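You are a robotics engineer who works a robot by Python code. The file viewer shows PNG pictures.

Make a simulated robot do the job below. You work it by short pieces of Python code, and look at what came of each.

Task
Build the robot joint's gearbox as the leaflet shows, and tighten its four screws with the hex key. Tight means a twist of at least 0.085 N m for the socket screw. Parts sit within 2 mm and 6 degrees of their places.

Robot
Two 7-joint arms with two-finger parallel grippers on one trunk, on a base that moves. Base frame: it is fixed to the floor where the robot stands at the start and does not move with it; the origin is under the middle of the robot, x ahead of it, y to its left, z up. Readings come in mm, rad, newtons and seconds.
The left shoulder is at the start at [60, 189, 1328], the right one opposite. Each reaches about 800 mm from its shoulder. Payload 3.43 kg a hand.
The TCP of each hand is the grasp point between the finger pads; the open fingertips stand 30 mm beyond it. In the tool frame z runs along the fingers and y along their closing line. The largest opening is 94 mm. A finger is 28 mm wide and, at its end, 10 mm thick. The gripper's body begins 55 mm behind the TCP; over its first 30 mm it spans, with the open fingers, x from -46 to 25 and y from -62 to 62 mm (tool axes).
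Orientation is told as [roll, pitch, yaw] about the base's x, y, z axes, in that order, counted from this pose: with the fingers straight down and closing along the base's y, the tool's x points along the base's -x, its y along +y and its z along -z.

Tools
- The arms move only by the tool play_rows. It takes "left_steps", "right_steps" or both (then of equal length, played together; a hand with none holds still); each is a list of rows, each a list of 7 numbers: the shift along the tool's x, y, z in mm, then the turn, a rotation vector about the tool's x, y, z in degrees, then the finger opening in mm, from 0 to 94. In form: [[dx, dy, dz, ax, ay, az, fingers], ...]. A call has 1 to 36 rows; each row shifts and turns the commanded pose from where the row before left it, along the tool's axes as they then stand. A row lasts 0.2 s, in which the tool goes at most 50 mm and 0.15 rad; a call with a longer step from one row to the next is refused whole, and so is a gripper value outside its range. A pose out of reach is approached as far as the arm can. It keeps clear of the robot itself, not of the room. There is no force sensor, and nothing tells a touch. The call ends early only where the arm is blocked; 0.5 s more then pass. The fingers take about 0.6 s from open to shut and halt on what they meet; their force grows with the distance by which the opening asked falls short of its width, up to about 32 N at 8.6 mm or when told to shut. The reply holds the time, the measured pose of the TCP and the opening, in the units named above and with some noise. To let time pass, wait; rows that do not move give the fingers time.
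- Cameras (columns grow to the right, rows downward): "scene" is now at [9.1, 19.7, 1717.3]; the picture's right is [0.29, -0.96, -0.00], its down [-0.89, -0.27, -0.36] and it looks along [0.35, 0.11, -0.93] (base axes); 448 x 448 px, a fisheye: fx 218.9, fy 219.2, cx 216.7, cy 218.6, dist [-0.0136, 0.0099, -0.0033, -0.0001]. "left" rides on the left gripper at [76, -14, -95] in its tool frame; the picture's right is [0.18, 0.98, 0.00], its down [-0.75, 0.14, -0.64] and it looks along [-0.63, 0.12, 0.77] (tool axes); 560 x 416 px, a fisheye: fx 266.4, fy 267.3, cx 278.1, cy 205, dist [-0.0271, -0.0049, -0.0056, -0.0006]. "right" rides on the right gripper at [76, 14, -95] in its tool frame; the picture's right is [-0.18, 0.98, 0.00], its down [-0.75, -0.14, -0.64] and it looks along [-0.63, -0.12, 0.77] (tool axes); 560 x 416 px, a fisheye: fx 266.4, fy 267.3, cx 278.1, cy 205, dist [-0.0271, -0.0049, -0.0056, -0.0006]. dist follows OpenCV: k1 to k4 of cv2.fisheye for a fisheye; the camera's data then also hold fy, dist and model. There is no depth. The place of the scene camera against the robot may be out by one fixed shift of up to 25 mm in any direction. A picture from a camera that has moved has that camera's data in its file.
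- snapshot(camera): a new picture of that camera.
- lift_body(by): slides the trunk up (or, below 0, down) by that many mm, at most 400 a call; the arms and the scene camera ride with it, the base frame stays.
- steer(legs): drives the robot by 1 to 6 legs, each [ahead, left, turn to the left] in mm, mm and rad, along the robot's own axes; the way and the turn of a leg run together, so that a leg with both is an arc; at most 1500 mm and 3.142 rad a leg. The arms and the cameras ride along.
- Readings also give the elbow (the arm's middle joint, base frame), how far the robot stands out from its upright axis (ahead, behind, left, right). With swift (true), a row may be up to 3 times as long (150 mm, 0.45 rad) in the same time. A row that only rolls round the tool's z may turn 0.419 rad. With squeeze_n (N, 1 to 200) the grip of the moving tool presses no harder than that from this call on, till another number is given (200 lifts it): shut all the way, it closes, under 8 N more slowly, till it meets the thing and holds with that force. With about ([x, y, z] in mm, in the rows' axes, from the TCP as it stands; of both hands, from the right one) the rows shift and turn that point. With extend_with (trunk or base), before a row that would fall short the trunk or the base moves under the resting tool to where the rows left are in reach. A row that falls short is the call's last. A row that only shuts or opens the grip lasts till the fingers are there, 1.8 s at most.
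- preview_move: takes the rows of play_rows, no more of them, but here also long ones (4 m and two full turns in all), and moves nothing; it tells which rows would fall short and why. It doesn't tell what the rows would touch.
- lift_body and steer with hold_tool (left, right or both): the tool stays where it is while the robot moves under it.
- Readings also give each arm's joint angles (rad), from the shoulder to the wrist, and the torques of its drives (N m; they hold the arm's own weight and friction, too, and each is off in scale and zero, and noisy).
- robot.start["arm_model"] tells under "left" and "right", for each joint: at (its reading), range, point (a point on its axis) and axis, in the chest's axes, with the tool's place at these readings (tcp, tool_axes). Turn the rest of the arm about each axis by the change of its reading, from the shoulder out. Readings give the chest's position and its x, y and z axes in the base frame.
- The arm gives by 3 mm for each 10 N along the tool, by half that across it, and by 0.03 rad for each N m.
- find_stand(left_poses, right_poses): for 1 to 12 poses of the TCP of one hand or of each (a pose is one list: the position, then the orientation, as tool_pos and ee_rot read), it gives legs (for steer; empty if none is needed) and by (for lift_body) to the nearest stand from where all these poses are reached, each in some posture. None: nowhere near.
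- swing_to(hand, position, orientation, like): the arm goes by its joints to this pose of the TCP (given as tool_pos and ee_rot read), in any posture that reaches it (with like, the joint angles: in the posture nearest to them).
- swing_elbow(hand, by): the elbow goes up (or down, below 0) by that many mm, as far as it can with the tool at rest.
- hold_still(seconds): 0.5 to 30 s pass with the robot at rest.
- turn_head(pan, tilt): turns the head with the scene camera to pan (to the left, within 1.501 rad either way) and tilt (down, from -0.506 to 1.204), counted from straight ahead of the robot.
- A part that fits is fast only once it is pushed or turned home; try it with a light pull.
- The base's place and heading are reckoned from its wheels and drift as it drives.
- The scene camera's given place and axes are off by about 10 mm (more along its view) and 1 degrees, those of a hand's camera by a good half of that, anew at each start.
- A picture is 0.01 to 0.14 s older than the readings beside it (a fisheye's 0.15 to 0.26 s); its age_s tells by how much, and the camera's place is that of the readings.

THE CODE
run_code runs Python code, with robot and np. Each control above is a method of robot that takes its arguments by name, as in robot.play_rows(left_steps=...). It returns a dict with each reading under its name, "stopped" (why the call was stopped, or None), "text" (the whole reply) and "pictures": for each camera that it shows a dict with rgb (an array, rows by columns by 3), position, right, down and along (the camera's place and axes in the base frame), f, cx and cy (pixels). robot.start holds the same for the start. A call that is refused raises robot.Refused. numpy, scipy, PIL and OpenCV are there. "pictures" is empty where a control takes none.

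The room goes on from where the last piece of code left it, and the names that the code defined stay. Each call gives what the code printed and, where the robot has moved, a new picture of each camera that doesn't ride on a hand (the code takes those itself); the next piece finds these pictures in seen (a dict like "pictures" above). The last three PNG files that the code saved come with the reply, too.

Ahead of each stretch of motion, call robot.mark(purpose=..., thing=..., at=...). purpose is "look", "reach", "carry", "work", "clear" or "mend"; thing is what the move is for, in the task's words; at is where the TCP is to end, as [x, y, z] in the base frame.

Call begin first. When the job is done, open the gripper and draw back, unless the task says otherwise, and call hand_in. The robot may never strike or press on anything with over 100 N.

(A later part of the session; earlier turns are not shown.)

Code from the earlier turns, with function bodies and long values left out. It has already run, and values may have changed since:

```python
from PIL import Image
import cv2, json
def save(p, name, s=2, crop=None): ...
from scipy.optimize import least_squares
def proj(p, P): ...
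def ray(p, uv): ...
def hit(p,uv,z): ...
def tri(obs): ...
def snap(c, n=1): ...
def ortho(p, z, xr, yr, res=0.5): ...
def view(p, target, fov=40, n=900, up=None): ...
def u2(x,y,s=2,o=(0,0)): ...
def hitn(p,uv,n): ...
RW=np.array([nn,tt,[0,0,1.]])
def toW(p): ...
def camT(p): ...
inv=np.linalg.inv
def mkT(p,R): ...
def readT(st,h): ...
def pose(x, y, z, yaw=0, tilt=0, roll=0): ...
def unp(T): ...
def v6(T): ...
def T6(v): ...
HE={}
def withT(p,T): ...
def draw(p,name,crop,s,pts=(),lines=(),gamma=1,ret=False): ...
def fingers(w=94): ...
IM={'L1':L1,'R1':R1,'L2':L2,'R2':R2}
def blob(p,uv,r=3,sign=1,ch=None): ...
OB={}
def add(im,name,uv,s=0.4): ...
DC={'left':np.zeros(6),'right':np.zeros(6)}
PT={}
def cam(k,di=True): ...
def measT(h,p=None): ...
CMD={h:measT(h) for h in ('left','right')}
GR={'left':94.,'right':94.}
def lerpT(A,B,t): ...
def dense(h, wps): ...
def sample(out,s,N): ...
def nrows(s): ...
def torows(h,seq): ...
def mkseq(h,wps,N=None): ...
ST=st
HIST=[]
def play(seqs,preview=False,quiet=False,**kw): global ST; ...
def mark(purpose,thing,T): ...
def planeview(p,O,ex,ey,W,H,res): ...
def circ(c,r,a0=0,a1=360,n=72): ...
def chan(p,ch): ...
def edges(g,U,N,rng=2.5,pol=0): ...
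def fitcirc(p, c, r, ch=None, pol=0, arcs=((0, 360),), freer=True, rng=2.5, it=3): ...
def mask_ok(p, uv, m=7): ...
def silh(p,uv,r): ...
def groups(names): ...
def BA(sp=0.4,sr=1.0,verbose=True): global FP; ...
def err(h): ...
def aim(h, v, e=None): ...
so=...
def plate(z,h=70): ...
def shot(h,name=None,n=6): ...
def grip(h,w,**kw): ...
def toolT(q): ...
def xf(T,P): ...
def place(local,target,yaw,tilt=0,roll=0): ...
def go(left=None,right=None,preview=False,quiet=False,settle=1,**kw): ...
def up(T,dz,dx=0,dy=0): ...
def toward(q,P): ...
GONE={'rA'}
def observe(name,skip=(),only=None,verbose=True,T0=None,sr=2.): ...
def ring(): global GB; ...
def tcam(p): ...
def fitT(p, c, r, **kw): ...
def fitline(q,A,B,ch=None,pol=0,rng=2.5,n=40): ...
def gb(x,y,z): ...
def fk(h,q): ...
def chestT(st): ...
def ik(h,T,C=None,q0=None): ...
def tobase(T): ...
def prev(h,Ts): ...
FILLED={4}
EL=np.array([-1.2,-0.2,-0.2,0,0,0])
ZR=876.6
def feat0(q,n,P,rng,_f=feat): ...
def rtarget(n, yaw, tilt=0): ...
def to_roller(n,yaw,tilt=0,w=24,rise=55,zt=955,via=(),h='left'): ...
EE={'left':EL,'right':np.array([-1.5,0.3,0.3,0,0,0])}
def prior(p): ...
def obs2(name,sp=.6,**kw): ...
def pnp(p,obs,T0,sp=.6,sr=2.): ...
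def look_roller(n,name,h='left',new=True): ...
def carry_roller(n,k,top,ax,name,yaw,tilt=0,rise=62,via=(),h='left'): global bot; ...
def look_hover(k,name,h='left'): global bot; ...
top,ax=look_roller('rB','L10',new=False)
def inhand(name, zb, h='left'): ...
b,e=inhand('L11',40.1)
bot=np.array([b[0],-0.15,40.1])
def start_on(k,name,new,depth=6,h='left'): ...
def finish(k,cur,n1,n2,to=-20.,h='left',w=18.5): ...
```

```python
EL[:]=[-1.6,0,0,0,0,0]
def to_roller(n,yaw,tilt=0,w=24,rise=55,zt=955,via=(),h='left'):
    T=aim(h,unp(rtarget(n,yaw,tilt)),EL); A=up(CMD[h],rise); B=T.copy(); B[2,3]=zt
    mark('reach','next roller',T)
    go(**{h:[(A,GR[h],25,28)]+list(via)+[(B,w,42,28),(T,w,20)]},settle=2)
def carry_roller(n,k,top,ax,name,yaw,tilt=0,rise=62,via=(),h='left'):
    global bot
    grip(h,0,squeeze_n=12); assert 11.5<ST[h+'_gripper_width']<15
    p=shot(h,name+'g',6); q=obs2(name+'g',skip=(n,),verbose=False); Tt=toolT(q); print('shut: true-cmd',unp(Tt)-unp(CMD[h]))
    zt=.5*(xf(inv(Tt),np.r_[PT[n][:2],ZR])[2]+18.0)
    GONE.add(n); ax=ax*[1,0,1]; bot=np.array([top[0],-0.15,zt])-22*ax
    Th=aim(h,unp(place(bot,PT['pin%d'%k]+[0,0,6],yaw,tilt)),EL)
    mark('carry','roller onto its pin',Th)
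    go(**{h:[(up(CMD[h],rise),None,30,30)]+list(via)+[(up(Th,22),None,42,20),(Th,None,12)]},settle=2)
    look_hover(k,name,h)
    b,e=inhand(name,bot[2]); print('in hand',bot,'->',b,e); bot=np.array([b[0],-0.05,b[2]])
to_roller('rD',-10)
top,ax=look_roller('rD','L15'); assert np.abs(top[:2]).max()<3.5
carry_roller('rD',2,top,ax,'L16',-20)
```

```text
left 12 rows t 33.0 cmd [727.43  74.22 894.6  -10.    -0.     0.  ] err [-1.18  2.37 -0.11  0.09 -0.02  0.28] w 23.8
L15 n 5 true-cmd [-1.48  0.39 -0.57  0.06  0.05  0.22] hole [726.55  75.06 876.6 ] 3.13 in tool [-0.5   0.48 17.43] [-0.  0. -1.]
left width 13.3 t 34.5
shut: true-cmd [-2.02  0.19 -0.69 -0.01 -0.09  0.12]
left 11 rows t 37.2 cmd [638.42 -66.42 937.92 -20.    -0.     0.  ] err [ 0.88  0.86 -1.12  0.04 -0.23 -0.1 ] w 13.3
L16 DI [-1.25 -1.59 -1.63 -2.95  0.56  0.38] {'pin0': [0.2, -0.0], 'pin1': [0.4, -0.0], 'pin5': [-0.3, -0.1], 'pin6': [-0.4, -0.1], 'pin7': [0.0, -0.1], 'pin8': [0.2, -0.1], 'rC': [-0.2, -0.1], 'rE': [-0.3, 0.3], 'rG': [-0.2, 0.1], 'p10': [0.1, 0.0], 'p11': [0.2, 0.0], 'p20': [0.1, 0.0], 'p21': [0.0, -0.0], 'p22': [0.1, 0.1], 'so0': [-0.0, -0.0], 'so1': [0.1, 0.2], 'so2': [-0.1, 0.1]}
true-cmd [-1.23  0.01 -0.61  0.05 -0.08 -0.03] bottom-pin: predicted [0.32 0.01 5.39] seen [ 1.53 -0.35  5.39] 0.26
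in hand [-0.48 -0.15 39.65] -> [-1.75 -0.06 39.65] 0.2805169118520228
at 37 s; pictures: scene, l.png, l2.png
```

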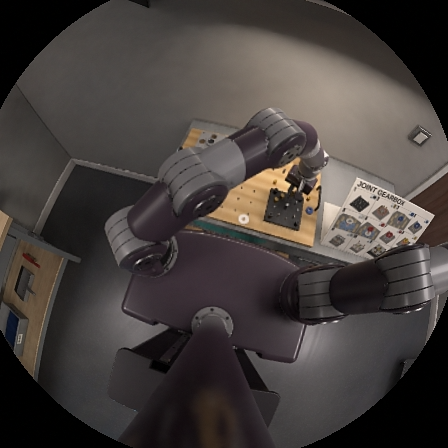

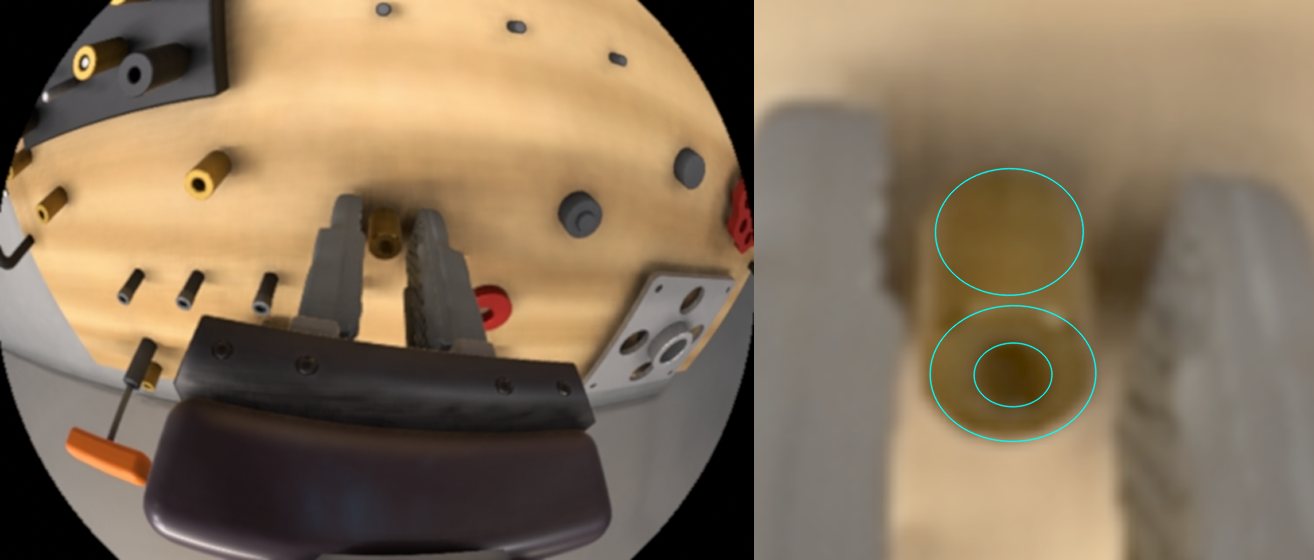

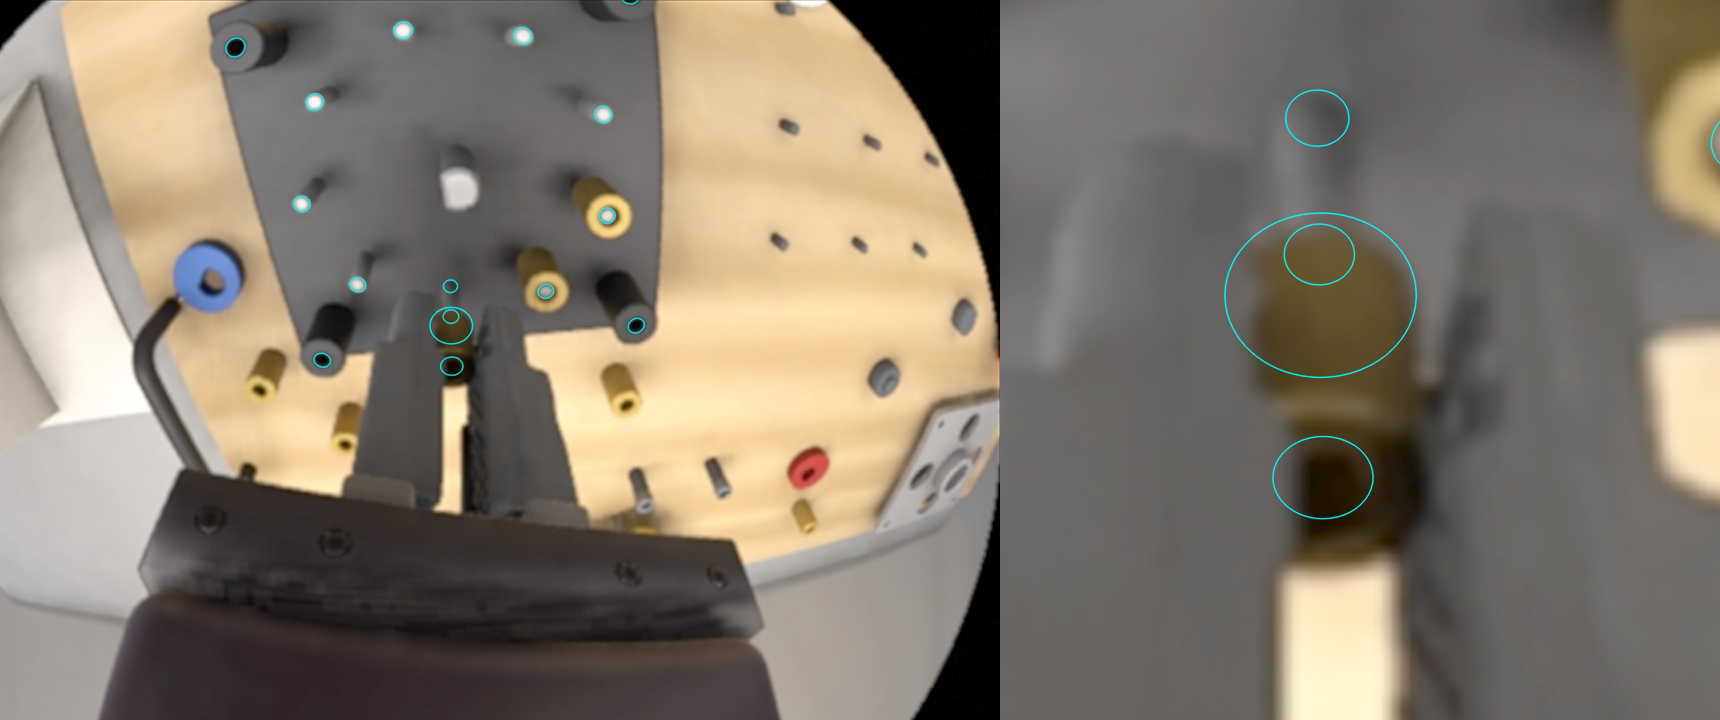

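```python
ims=[draw(tcam(IM[k]),'',(260,135,315,205),9,lines=[circ([0,0,40],6.65),circ([0,0,18],6.65)],gamma=.55,ret=True) for k in ('L15','L16g','L16')]
Image.fromarray(np.hstack(ims)).save('l2.png')
```

```text
at 37 s; pictures: l2.png
```

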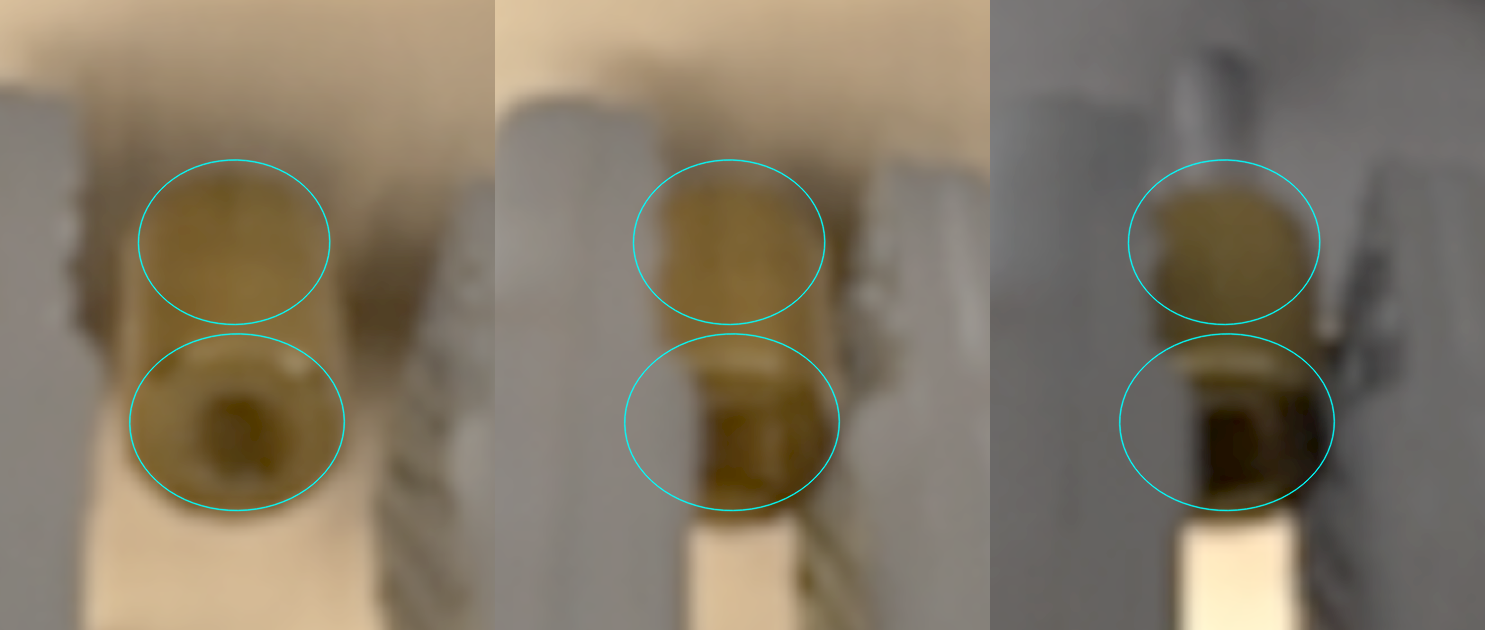

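```python
def inhand(name,zb,h='left'):
    p=IM[name]; q=cam(name); Tt=toolT(q); B=xf(Tt,[bot[0]-.55,bot[1],zb]); a=toward(q,B)
    c,r,e=fitcirc(q,B,6.65,(1,0,-1),-1,arcs=((a-80,a+40),),freer=False,rng=5,it=4)
    return xf(inv(Tt),c)+[.55,0,0],e
bot=np.array([-1.15,-0.05,39.65])
def seat(k,cur,n1,n2,n3,h='left'):
    start_on(k,cur,n1,h=h)
    Tt=toolT(cam(n1)); e=(unp(Tt)-unp(CMD[h]))[2]; b=inhand(n1,bot[2])[0]
    assert e<2.2 and abs(b[0]-bot[0])<1.0,'not on the pin'
    finish(k,n1,n2,n3,h=h)
seat(2,'L16','L17','L18','L19')
import shutil; shutil.copy('l2.png','l3.png')
to_roller('rE',-20)
top,ax=look_roller('rE','L20'); assert np.abs(top[:2]).max()<3.5
carry_roller('rE',1,top,ax,'L21',-25)
```

```text
correct [-0.98  0.13 -5.39]
left 6 rows t 38.8 cmd [637.44 -66.29 926.53 -20.    -0.     0.  ] err [-0.46  0.97 -1.33 -0.09  0.13 -0.03] w 13.3
true-cmd [-1.19  0.29 -0.89  0.04  0.21  0.04] bottom-pin [ 0.24  0.26 -6.27] in hand [-1.06 -0.18 39.65] dtorque [-0.06  0.22  1.54  1.54 -0.1   0.42  0.02]
left 5 rows t 40.3 cmd [637.44 -66.29 912.8  -20.    -0.     0.  ] err [-0.3   0.02  0.06 -0.07 -0.12 -0.06] w 13.3
true-cmd [-0.57  0.23 -0.68  0.05  0.15 -0.06] bottom-pin [  0.79   0.14 -19.79] in hand [-0.94  0.1  39.65] [0.01, -15.44, -10.06, -4.05, 0.0, -0.01, 0.02]
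left width 18.2 t 40.6
true-cmd [-0.96 -0.09 -0.81  0.02  0.    0.07] [0.47, -15.52, -9.76, -4.07, 0.08, 0.01, -0.03]
top [-0.18  0.85  0.  ] foot [  1.58  -0.36 -22.  ]
left 10 rows t 42.7 cmd [697.8   -1.32 894.6  -20.    -0.     0.  ] err [-0.61  1.36 -1.83 -0.08 -0.03 -0.05] w 24.7
L20 n 8 true-cmd [-0.66  0.48 -0.56 -0.06 -0.09 -0.04] hole [696.61  -1.11 876.6 ] 3.15 in tool [ 0.37 -0.43 17.44] [ 0. -0. -1.]
left width 13.0 t 44.5
shut: true-cmd [-1.1   0.63 -1.   -0.09 -0.06 -0.04]
left 10 rows t 47.7 cmd [623.28 -93.84 937.77 -25.    -0.     0.  ] err [-0.34 -0.15 -1.61  0.1  -0.03  0.23] w 13.0
L21 DI [ 0.87 -0.52 -0.57  1.67 -2.78 -1.42] {'pin0': [0.3, 0.1], 'pin5': [-0.2, -0.1], 'pin6': [-0.2, -0.0], 'pin7': [-0.0, -0.1], 'pin8': [0.3, -0.1], 'rC': [-0.6, -0.3], 'p10': [0.3, -0.0], 'p20': [0.1, -0.0], 'p21': [-0.0, -0.0], 'so0': [-0.2, 0.0], 'so2': [-0.0, 0.2], 'so3': [0.1, 0.0]}
true-cmd [-1.13  0.56 -1.67  0.06 -0.09  0.04] bottom-pin: predicted [0.42 0.61 4.33] seen [ 1.22 -0.04  4.33] 0.44
in hand [ 0.34 -0.15 39.5 ] -> [-0.11 -0.39 39.5 ] 0.4378155775581487
at 48 s; pictures: scene, l3.png, l.png, l2.png
```

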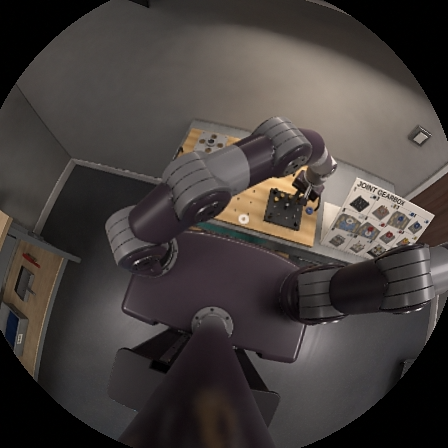

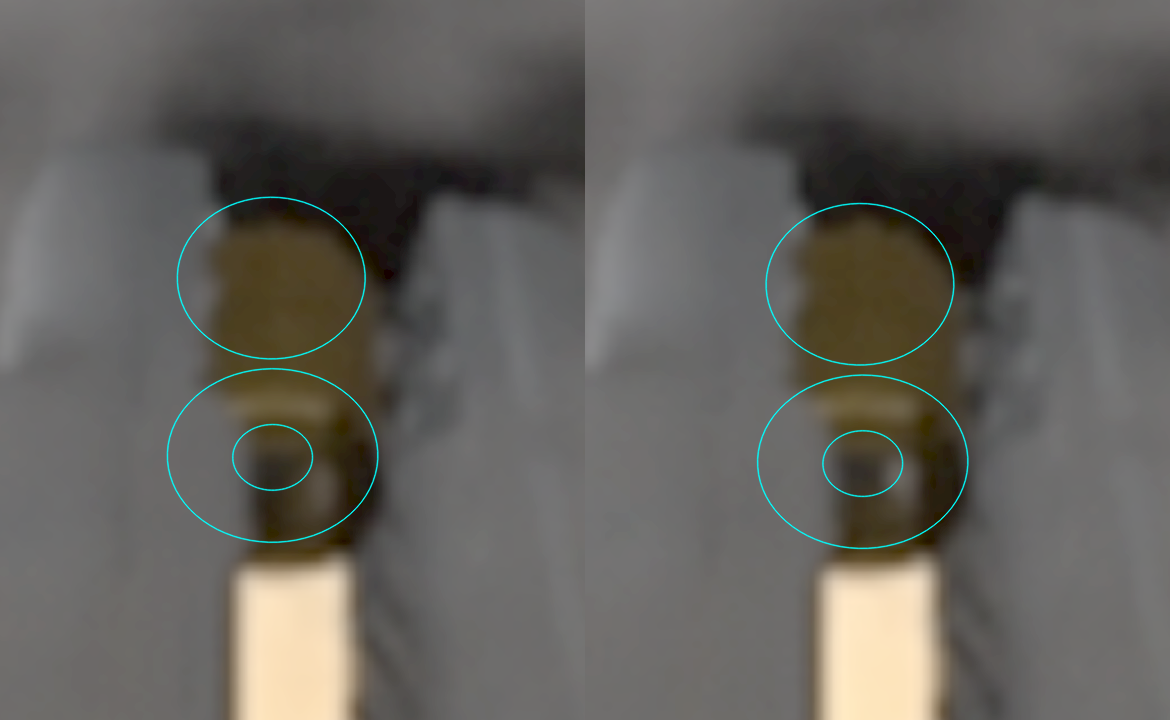

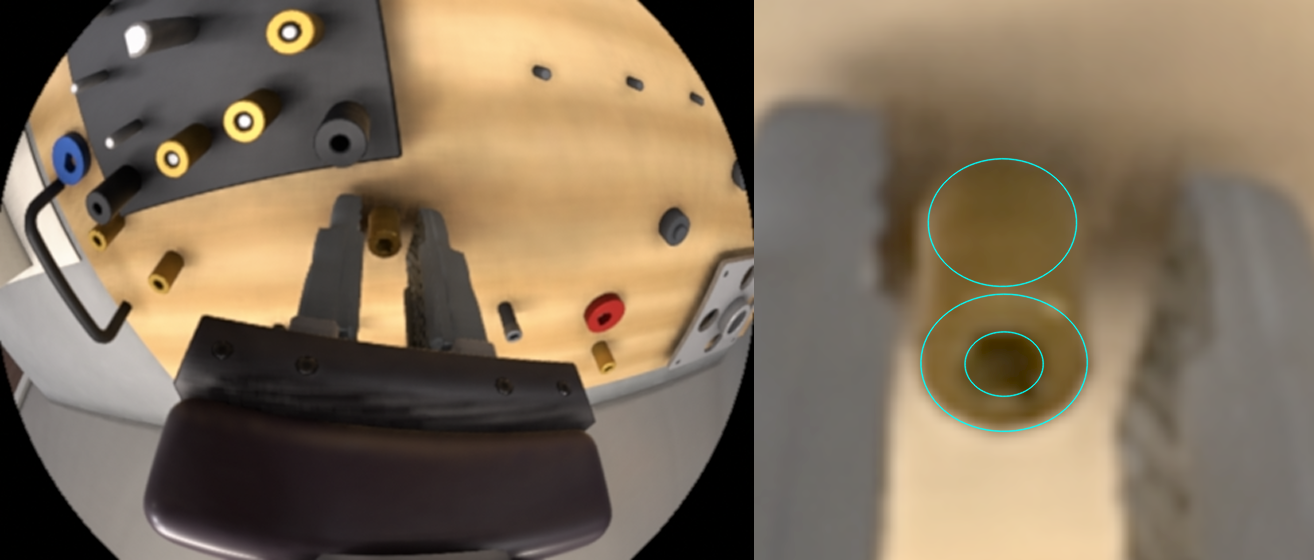

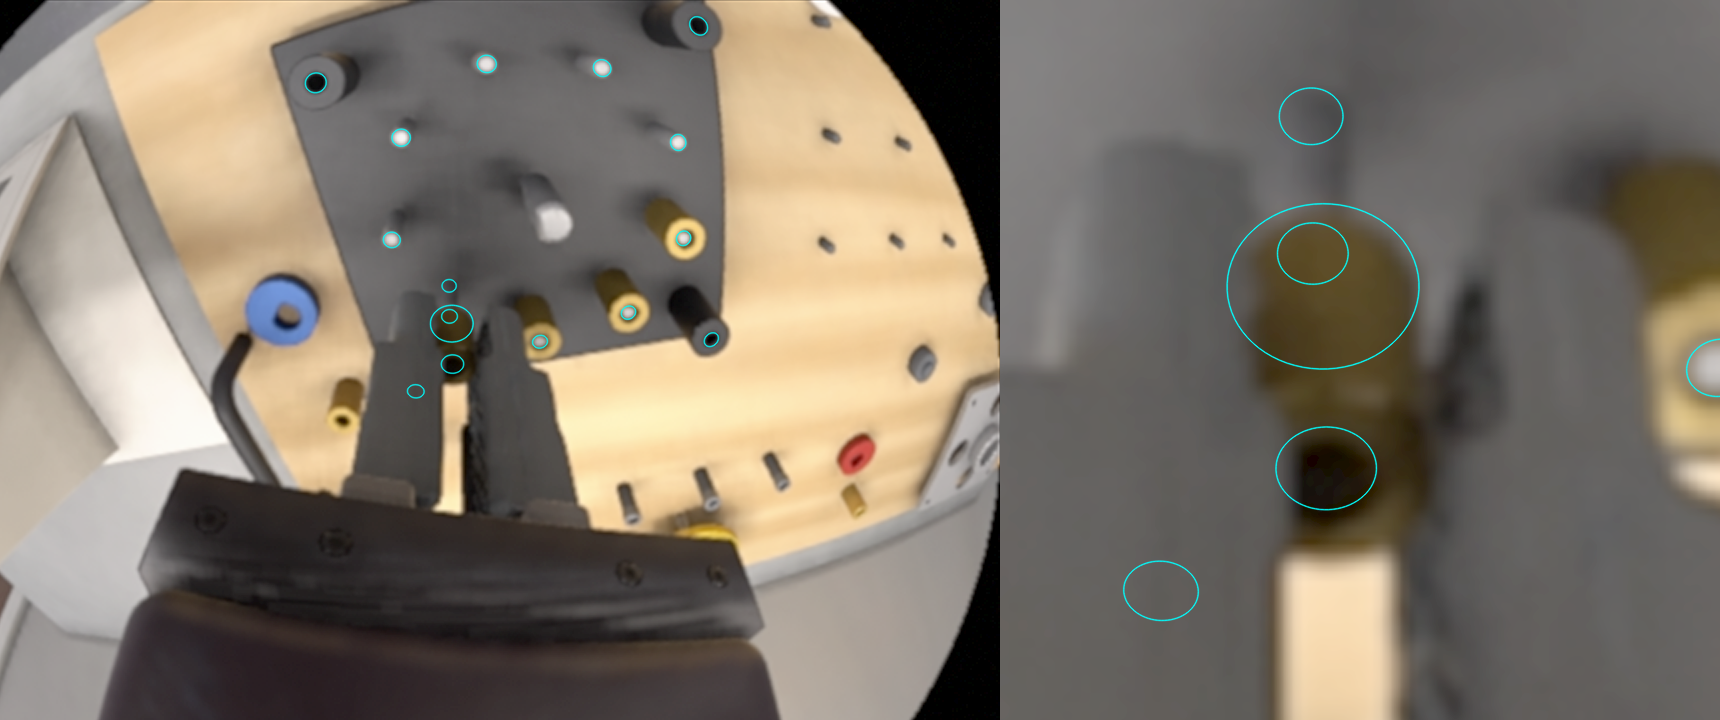

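```python
def grip(h,w,settle=1,**kw):
    play({h:[(CMD[h],w)]*(1+settle)},quiet=True,**kw); print(h,'width',ST[h+'_gripper_width'],'t',ST['clock'])
bot=np.array([0.0,-0.1,39.5])
print(ik('left',rtarget('rC',-12,6)))
seat(1,'L21','L22','L23','L24'); shutil.copy('l2.png','l3.png')
EL[:]=[-1.1,0.4,-0.8,0,0,0]
to_roller('rC',-12,6,zt=960)
top,ax=look_roller('rC','L25'); assert np.abs(top[:2]).max()<3.5
```

```text
(array([-0.23,  1.32,  0.1 ,  0.85, -0.  ,  0.77,  0.03]), array([ 0., -0., -0., -0., -0., -0.]))
correct [-0.75 -0.51 -4.34]
left 6 rows t 49.4 cmd [622.53 -94.35 927.43 -25.    -0.     0.  ] err [ 0.59  0.88 -0.64 -0.03 -0.15  0.19] w 13.0
true-cmd [-1.04  0.54 -0.12  0.09 -0.07  0.21] bottom-pin [ 0.15  0.09 -4.46] in hand [ 0.06 -0.14 39.5 ] dtorque [-0.83  0.71 -0.08  0.07  0.11  0.11  0.03]
left 5 rows t 50.9 cmd [622.53 -94.35 911.89 -25.    -0.     0.  ] err [-0.01 -0.61 -0.01 -0.08  0.01  0.11] w 13.0
true-cmd [-1.23  0.53 -0.56  0.1   0.09  0.13] bottom-pin [  0.04  -0.02 -20.43] in hand [ 0.53  0.3  39.5 ] [-0.25, -15.27, -9.63, -3.8, 0.26, 0.32, -0.02]
left width 19.1 t 52.1
true-cmd [-1.69  0.31 -0.03  0.08  0.13  0.04] [0.2, -16.31, -9.57, -3.94, 0.1, -0.09, -0.01]
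top [ 0.62 -0.17  0.  ] foot [  0.4   -0.19 -22.  ]
left 16 rows t 55.4 cmd [819.35 143.86 895.3  -12.     6.     0.  ] err [-0.95  0.71 -1.01 -0.26  0.05 -0.12] w 22.7
L25 n 0 true-cmd [-1.17  0.52 -0.92 -0.21  0.03 -0.07] hole [820.48 144.81 876.6 ] 4.19 in tool [-0.28  0.92 17.91] [-0.1  -0.   -0.99]
at 55 s; pictures: scene, l2.png, l3.png, l.png
```

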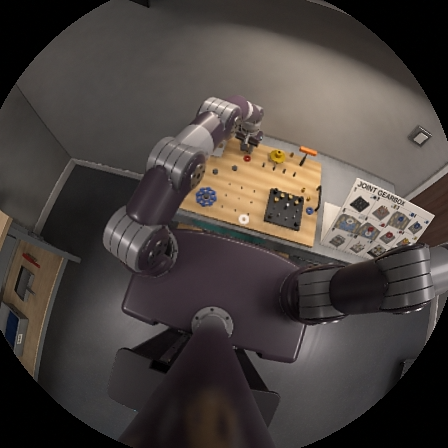

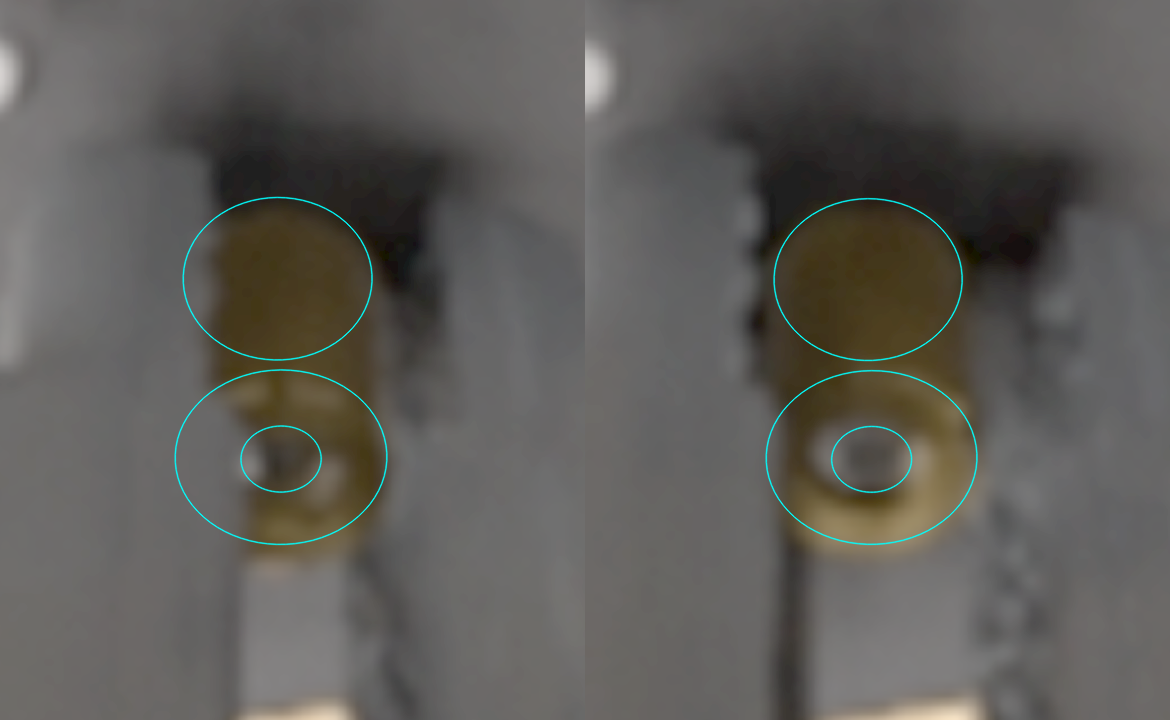

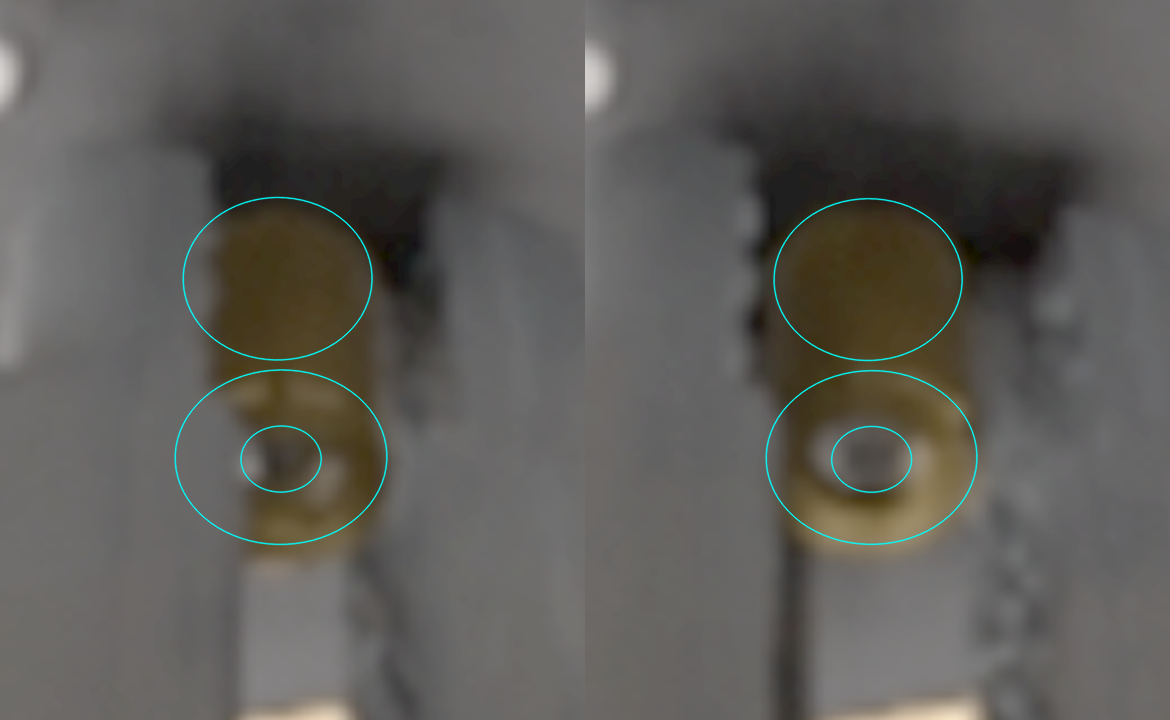

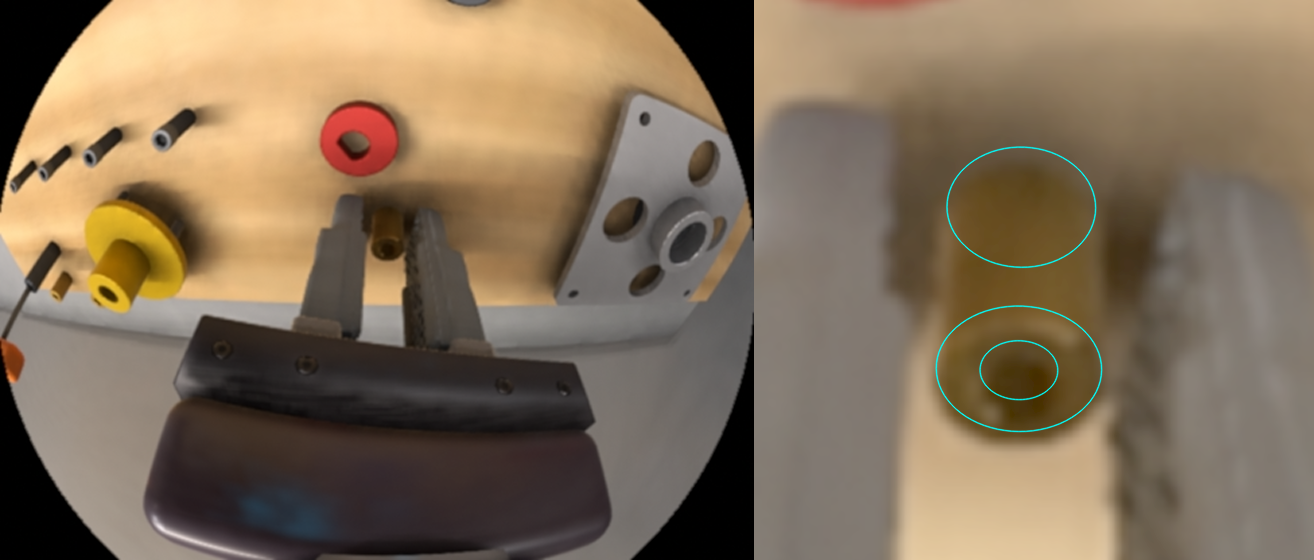

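```python
top[0]=-1.4
carry_roller('rC',0,top,ax,'L26',-25,6,rise=68)
```

```text
left width 13.5 t 56.9
shut: true-cmd [-1.3   0.43 -1.16 -0.12 -0.1  -0.15]
left 15 rows t 61.1 cmd [ 589.93 -103.26  938.65  -25.      6.      0.  ] err [-0.6   0.62 -2.67  0.08 -0.02 -0.17] w 13.5
L26 DI [-1.16 -0.78 -1.1  -1.41  4.3   2.87] {'pin5': [-0.3, -0.1], 'pin6': [-0.2, -0.1], 'pin7': [-0.1, -0.2], 'pin8': [0.5, -0.1], 'p10': [0.3, 0.3], 'p20': [0.1, 0.0], 'p21': [0.1, 0.1], 'so0': [0.1, 0.1], 'so2': [0.2, 0.5], 'so3': [-0.1, 0.0]}
true-cmd [-1.91  0.36 -2.28  0.11  0.01  0.13] bottom-pin: predicted [-0.76  0.05  4.52] seen [ 0.44 -0.62  4.52] 0.3
in hand [ 0.91 -0.15 39.71] -> [ 0.14 -0.25 39.79] 0.31122483606885215
at 61 s; pictures: scene, l2.png
```

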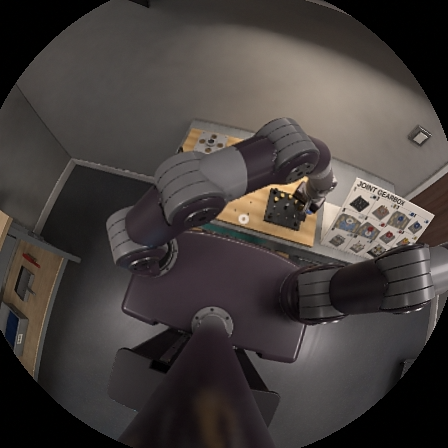

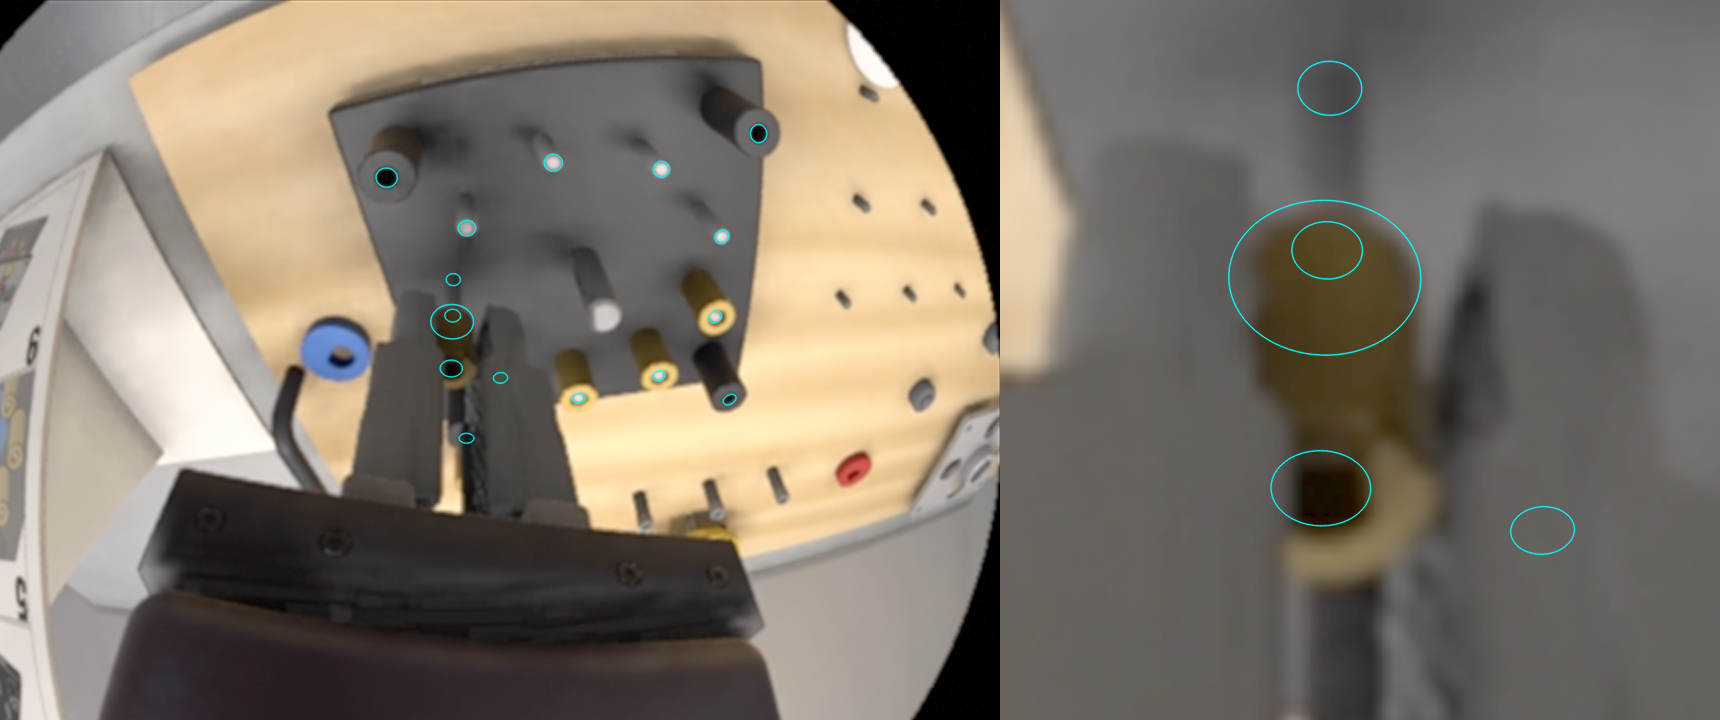

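```python
seat(0,'L26','L27','L28','L29')
print([ (round(H['clock']),H['chest position'][2]) for H in HIST])
print(unp(measT('right'))-unp(CMD['right']), unp(readT(ST,'right'))-unp(CMD['right']))
```

```text
correct [ 0.01  0.19 -4.52]
left 6 rows t 62.8 cmd [ 589.94 -103.08  928.14  -25.      6.      0.  ] err [-0.87  0.71 -0.81 -0.09  0.11  0.05] w 13.5
true-cmd [-1.47  0.21 -1.73  0.13  0.28  0.1 ] bottom-pin [ 0.6  -0.25 -5.43] in hand [ 0.43 -0.23 39.76] dtorque [-0.97  0.   -0.18  0.28  0.06 -0.26  0.05]
left 5 rows t 64.3 cmd [ 589.94 -103.08  913.56  -25.      6.      0.  ] err [-0.93  0.78 -1.63  0.05 -0.02  0.03] w 13.5
true-cmd [-1.54  0.41 -1.53  0.12  0.23  0.07] bottom-pin [  0.49  -0.06 -19.81] in hand [ 0.76  0.33 39.72] [-0.27, -14.77, -8.55, -2.58, 0.1, 0.17, 0.02]
left width 18.2 t 65.1
true-cmd [-2.18  0.07 -1.47  0.11  0.11  0.15] [0.32, -14.91, -9.47, -3.77, 0.06, -0.13, -0.05]
top [1.19 0.11 0.  ] foot [  0.71  -0.05 -22.  ]
[(7, 1213.1), (9, 1213.1), (11, 1213.1), (14, 1212.9), (16, 1212.9), (17, 1213.1), (19, 1212.9), (22, 1212.1), (23, 1212.1), (26, 1211.7), (28, 1211.7), (30, 1211.7), (30, 1211.7), (33, 1211.3), (34, 1211.3), (37, 1211.3), (39, 1212.2), (40, 1212.9), (41, 1212.9), (43, 1212.9), (44, 1212.9), (48, 1212.9), (49, 1212.9), (51, 1212.9), (52, 1212.9), (55, 1212.7), (57, 1212.7), (61, 1211.6), (63, 1211.6), (64, 1211.6), (65, 1211.6)]
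[-1.83  0.46  1.23 -0.04 -0.31  0.16] [-2.43 -0.73  0.   -0.22 -0.44  0.17]
at 65 s; pictures: scene, l2.png
```

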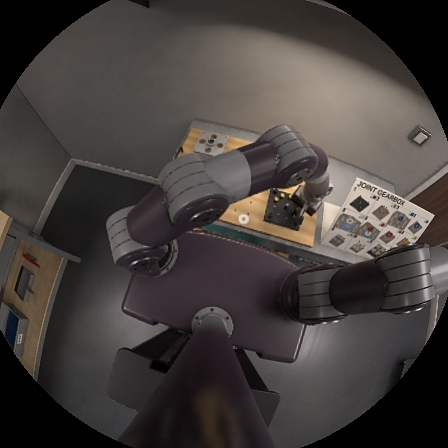

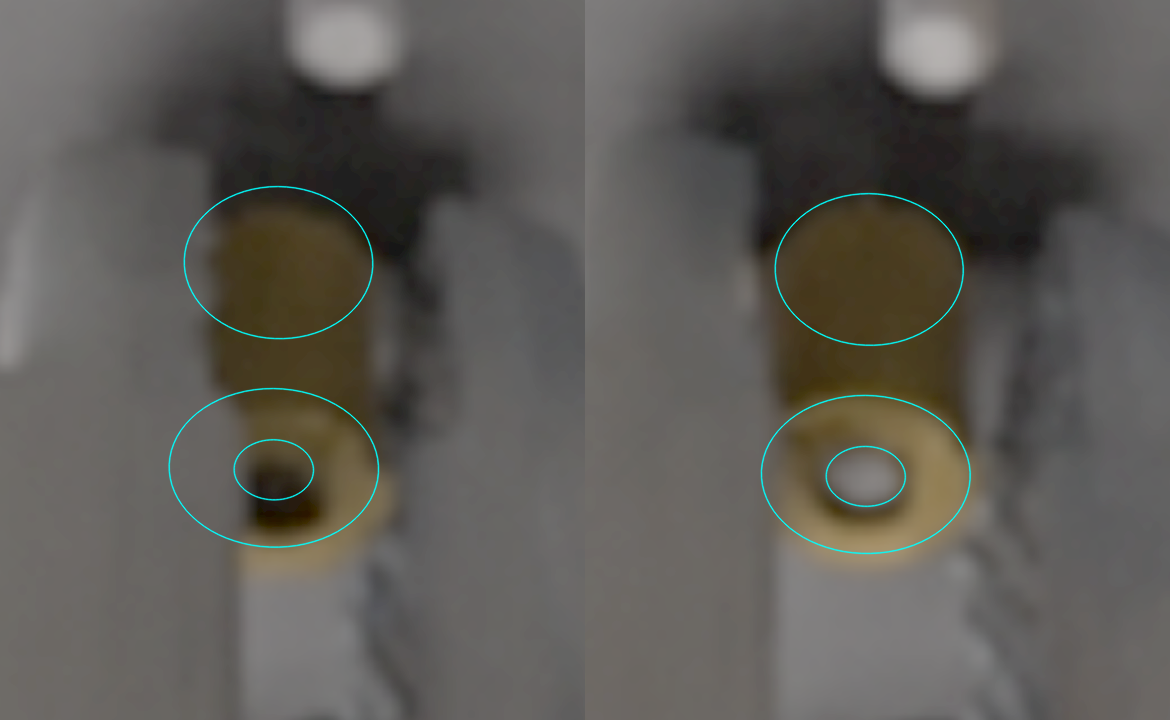

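```python
K=(832,-100,930)
ims=[view(cam(k),K,f,560,up=(0,0,1)) for k,f in (('L15',42),('L10',32),('L3',22),('R1',17),('L2',20),('L1',18))]
Image.fromarray(np.vstack([np.hstack(ims[:3]),np.hstack(ims[3:])])).save('v.png')
ims=[view(cam(k),(825,8,880),f,700,up=(0,0,1)) for k,f in (('L25',45),('L10',32))]
Image.fromarray(np.hstack(ims)).save('v2.png')
```

```text
at 65 s; pictures: v.png, v2.png
```

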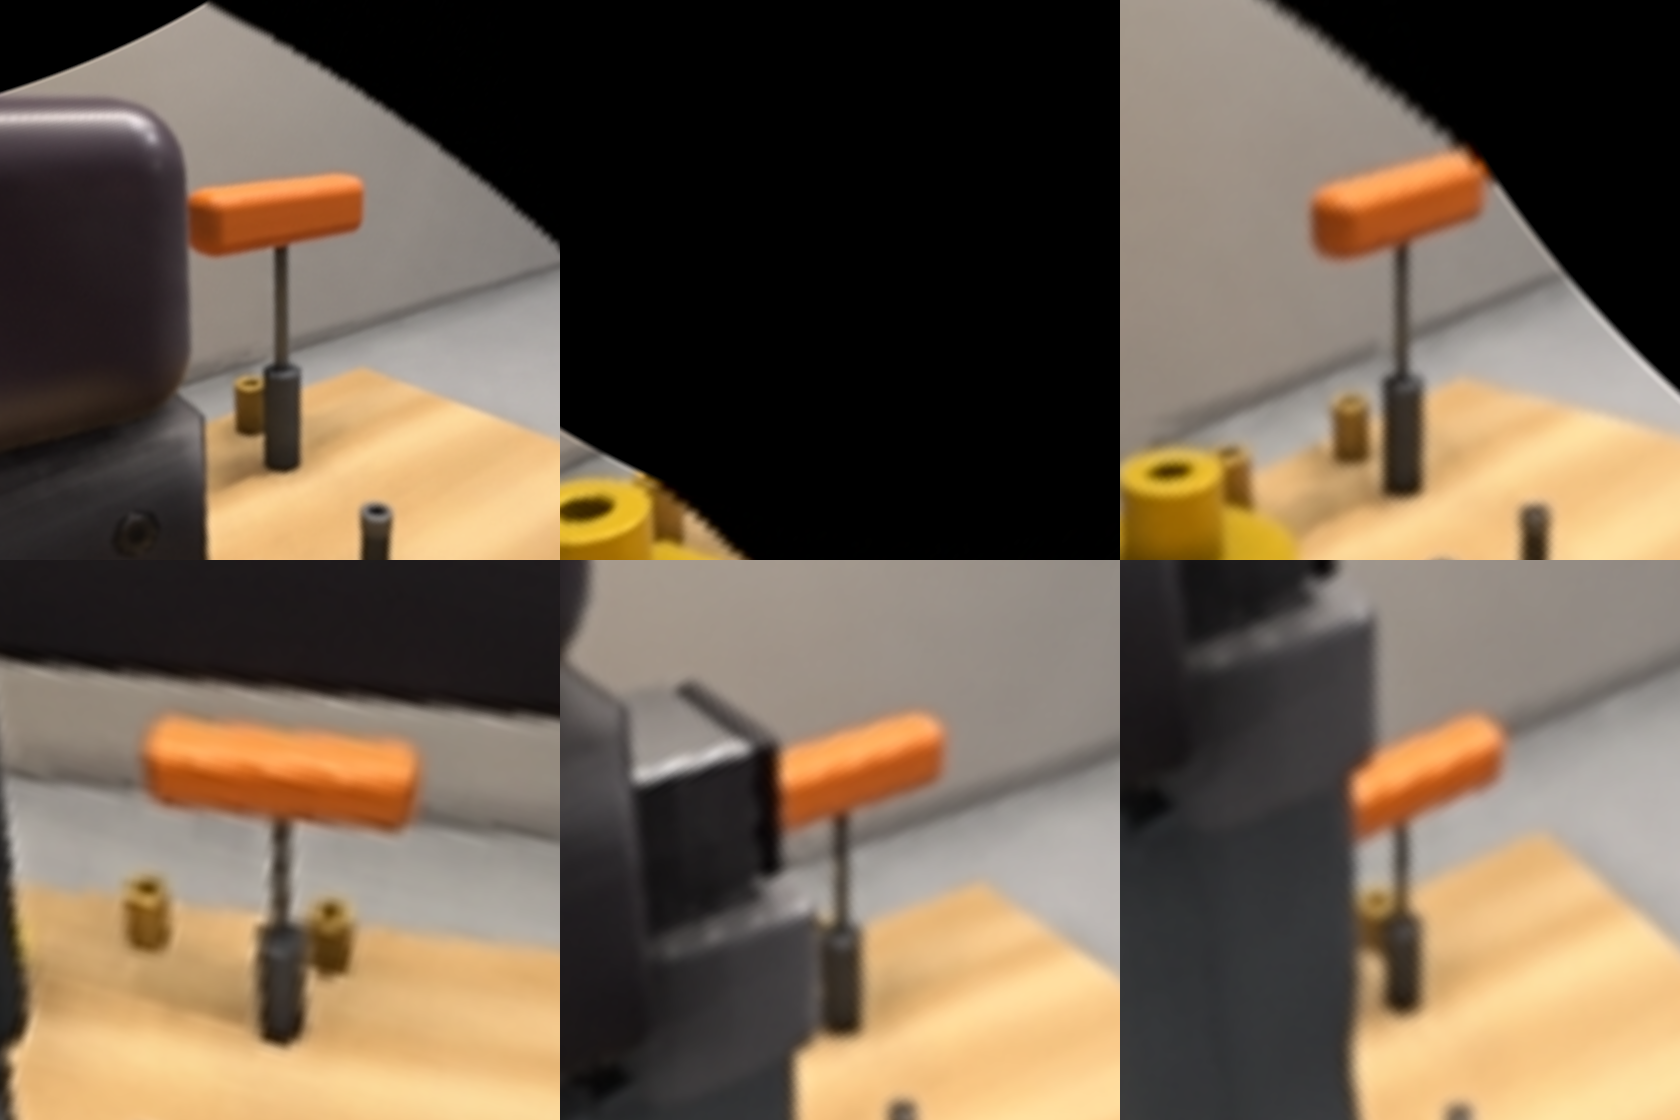

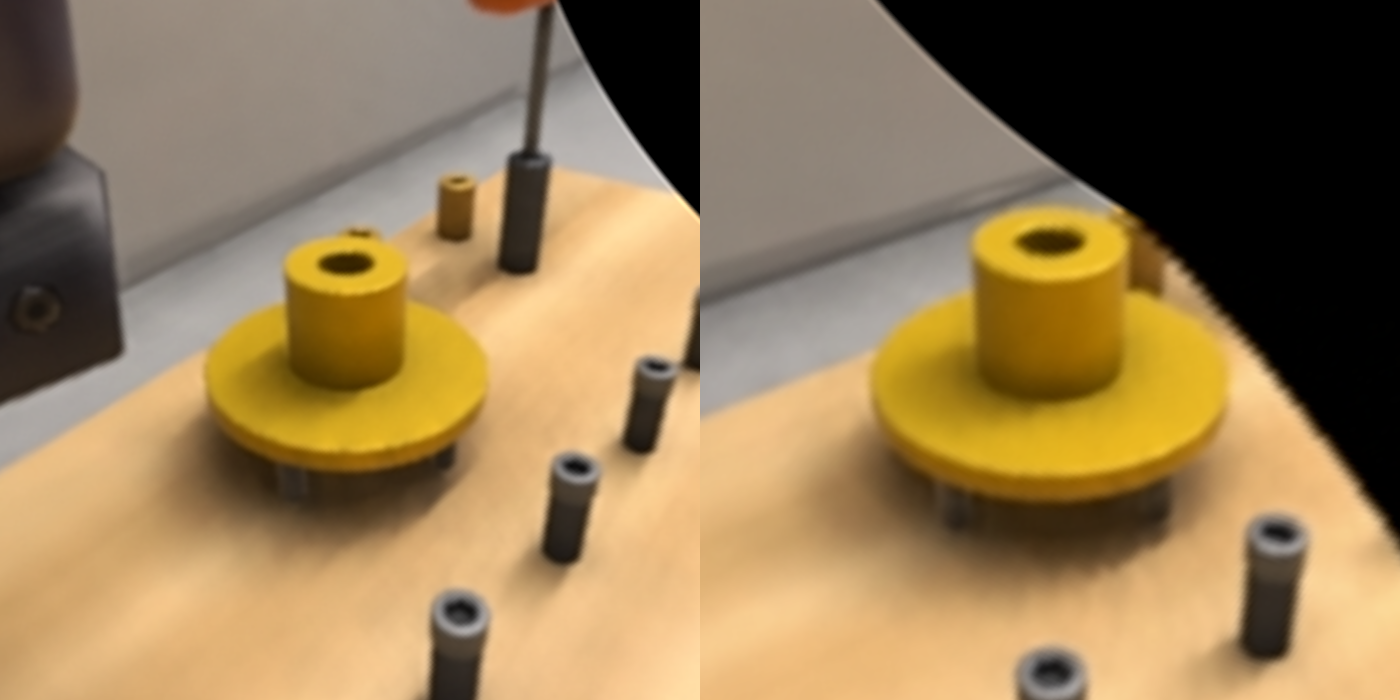

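```python
wl=[(up(CMD['left'],60),None,25,30),(pose(600,150,985,-15,0),24,42)]
wr=[(pose(510,-210,1060,30,5),None,42,50),(pose(620,-105,1055,70,0,-2),40,42,50),(pose(820,-100,1015,89.5,0,-4),46,40)]
sl=mkseq('left',wl); sr=mkseq('right',wr); print(len(sl),len(sr))
for T,g in sr: print(unp(T).round(0),end=' ')
print()
play({'left':sl,'right':sr+[(pose(828,-100,980,89.5,0,-3),46),(pose(829,-100,948,89.5,0,-2.2),46),(pose(828,-100,990,89.5,0,-2.2),46),(pose(826,-100,1000,89.5,0,-2.2),46)]},preview=True);
```

```text
10 19
[ 501. -504. 1041.    2.   29.   -0.] [ 502. -467. 1043.    6.   26.   -1.] [ 503. -427. 1046.   10.   23.   -2.] [ 504. -386. 1049.   14.   19.   -2.] [ 506. -345. 1051.   17.   16.   -2.] [ 507. -305. 1054.   21.   13.   -1.] [ 508. -264. 1056.   25.    9.   -1.] [ 515. -224. 1059.   30.    6.   -1.] [ 531. -193. 1059.   37.    4.   -1.] [ 551. -171. 1058.   45.    3.   -1.] [ 571. -152. 1057.   52.    2.   -2.] [ 592. -132. 1056.   60.    1.   -2.] [ 620. -115. 1053.   67.    1.   -2.] [ 657. -105. 1048.   73.    0.   -2.] [ 695. -103. 1040.   77.    0.   -3.] [ 733. -102. 1032.   81.    0.   -3.] [ 771. -101. 1025.   85.    0.   -4.] [ 805. -100. 1018.   88.    0.   -4.] [ 820. -100. 1015.   89.   -0.   -4.] 
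23 rows: every row is in reach
at 65 s; pictures: scene
```

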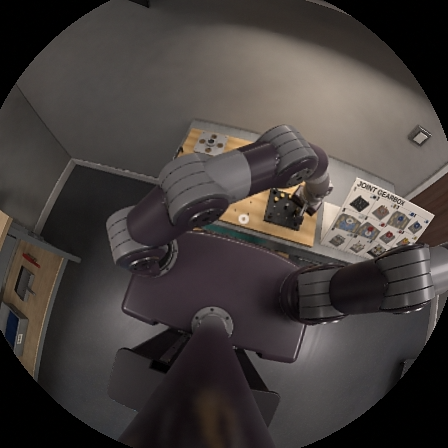

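```python
mark('reach','hex key',wr[-1][0])
go(left=wl,right=wr,settle=2)
R4=shot('right','R4',8); L30=shot('left','L30',8)
save(R4,'r.png'); save(L30,'l.png'); print(ST['text'])
```

```text
left 21 rows t 70.0 cmd [600. 150. 985. -15.  -0.   0.] err [ 1.28 -0.51 -1.01 -0.11  0.07 -0.12] w 23.0
right 21 rows t 70.0 cmd [ 820.  -100.  1015.    89.5   -0.    -4. ] err [-0.05  1.68 -2.38 -0.34 -0.01  0.09] w 45.9
clock: 70.0
left_tool_pos: [618.5, -42.9, 984.1]
left_ee_rot: [0.001, -0.001, -0.577]
left_gripper_width: 23.0
left_joint angles: [-0.365, 0.452, 0.482, 1.808, 0.0, 0.396, 0.105]
left_joint torques: [-0.01, -10.4, -7.87, -2.78, 0.08, 0.02, 0.0]
left_elbow: [507.4, 42.4, 1426.2]
right_tool_pos: [748.8, -348.7, 1013.2]
right_ee_rot: [-0.066, 0.002, 1.24]
right_gripper_width: 45.9
right_joint angles: [-0.005, 0.974, 0.195, 0.969, -0.005, 0.935, -1.548]
right_joint torques: [-0.12, -23.58, -13.8, -7.59, 0.05, 0.01, -0.04]
right_elbow: [500.3, -265.8, 1336.9]
left joints allow a turn about the tool's z of: [2.967, -2.793]
right joints allow a turn about the tool's z of: [4.538, -1.396]
trunk travel left (down, up): [-785.0, 205.0]
robot x, y, heading: [227.1, 22.8, -0.314]
stands out: [658.0, 250.0, 273.0, 290.0]
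chest position: [225.2, 20.1, 1215.8]
chest axes: [[0.9502, -0.3115, -0.0022], [0.3115, 0.9502, 0.0004], [0.002, -0.001, 1.0]]
head pan, tilt: [0.297, 1.201]
at 70 s; pictures: scene, r.png, l.png
```

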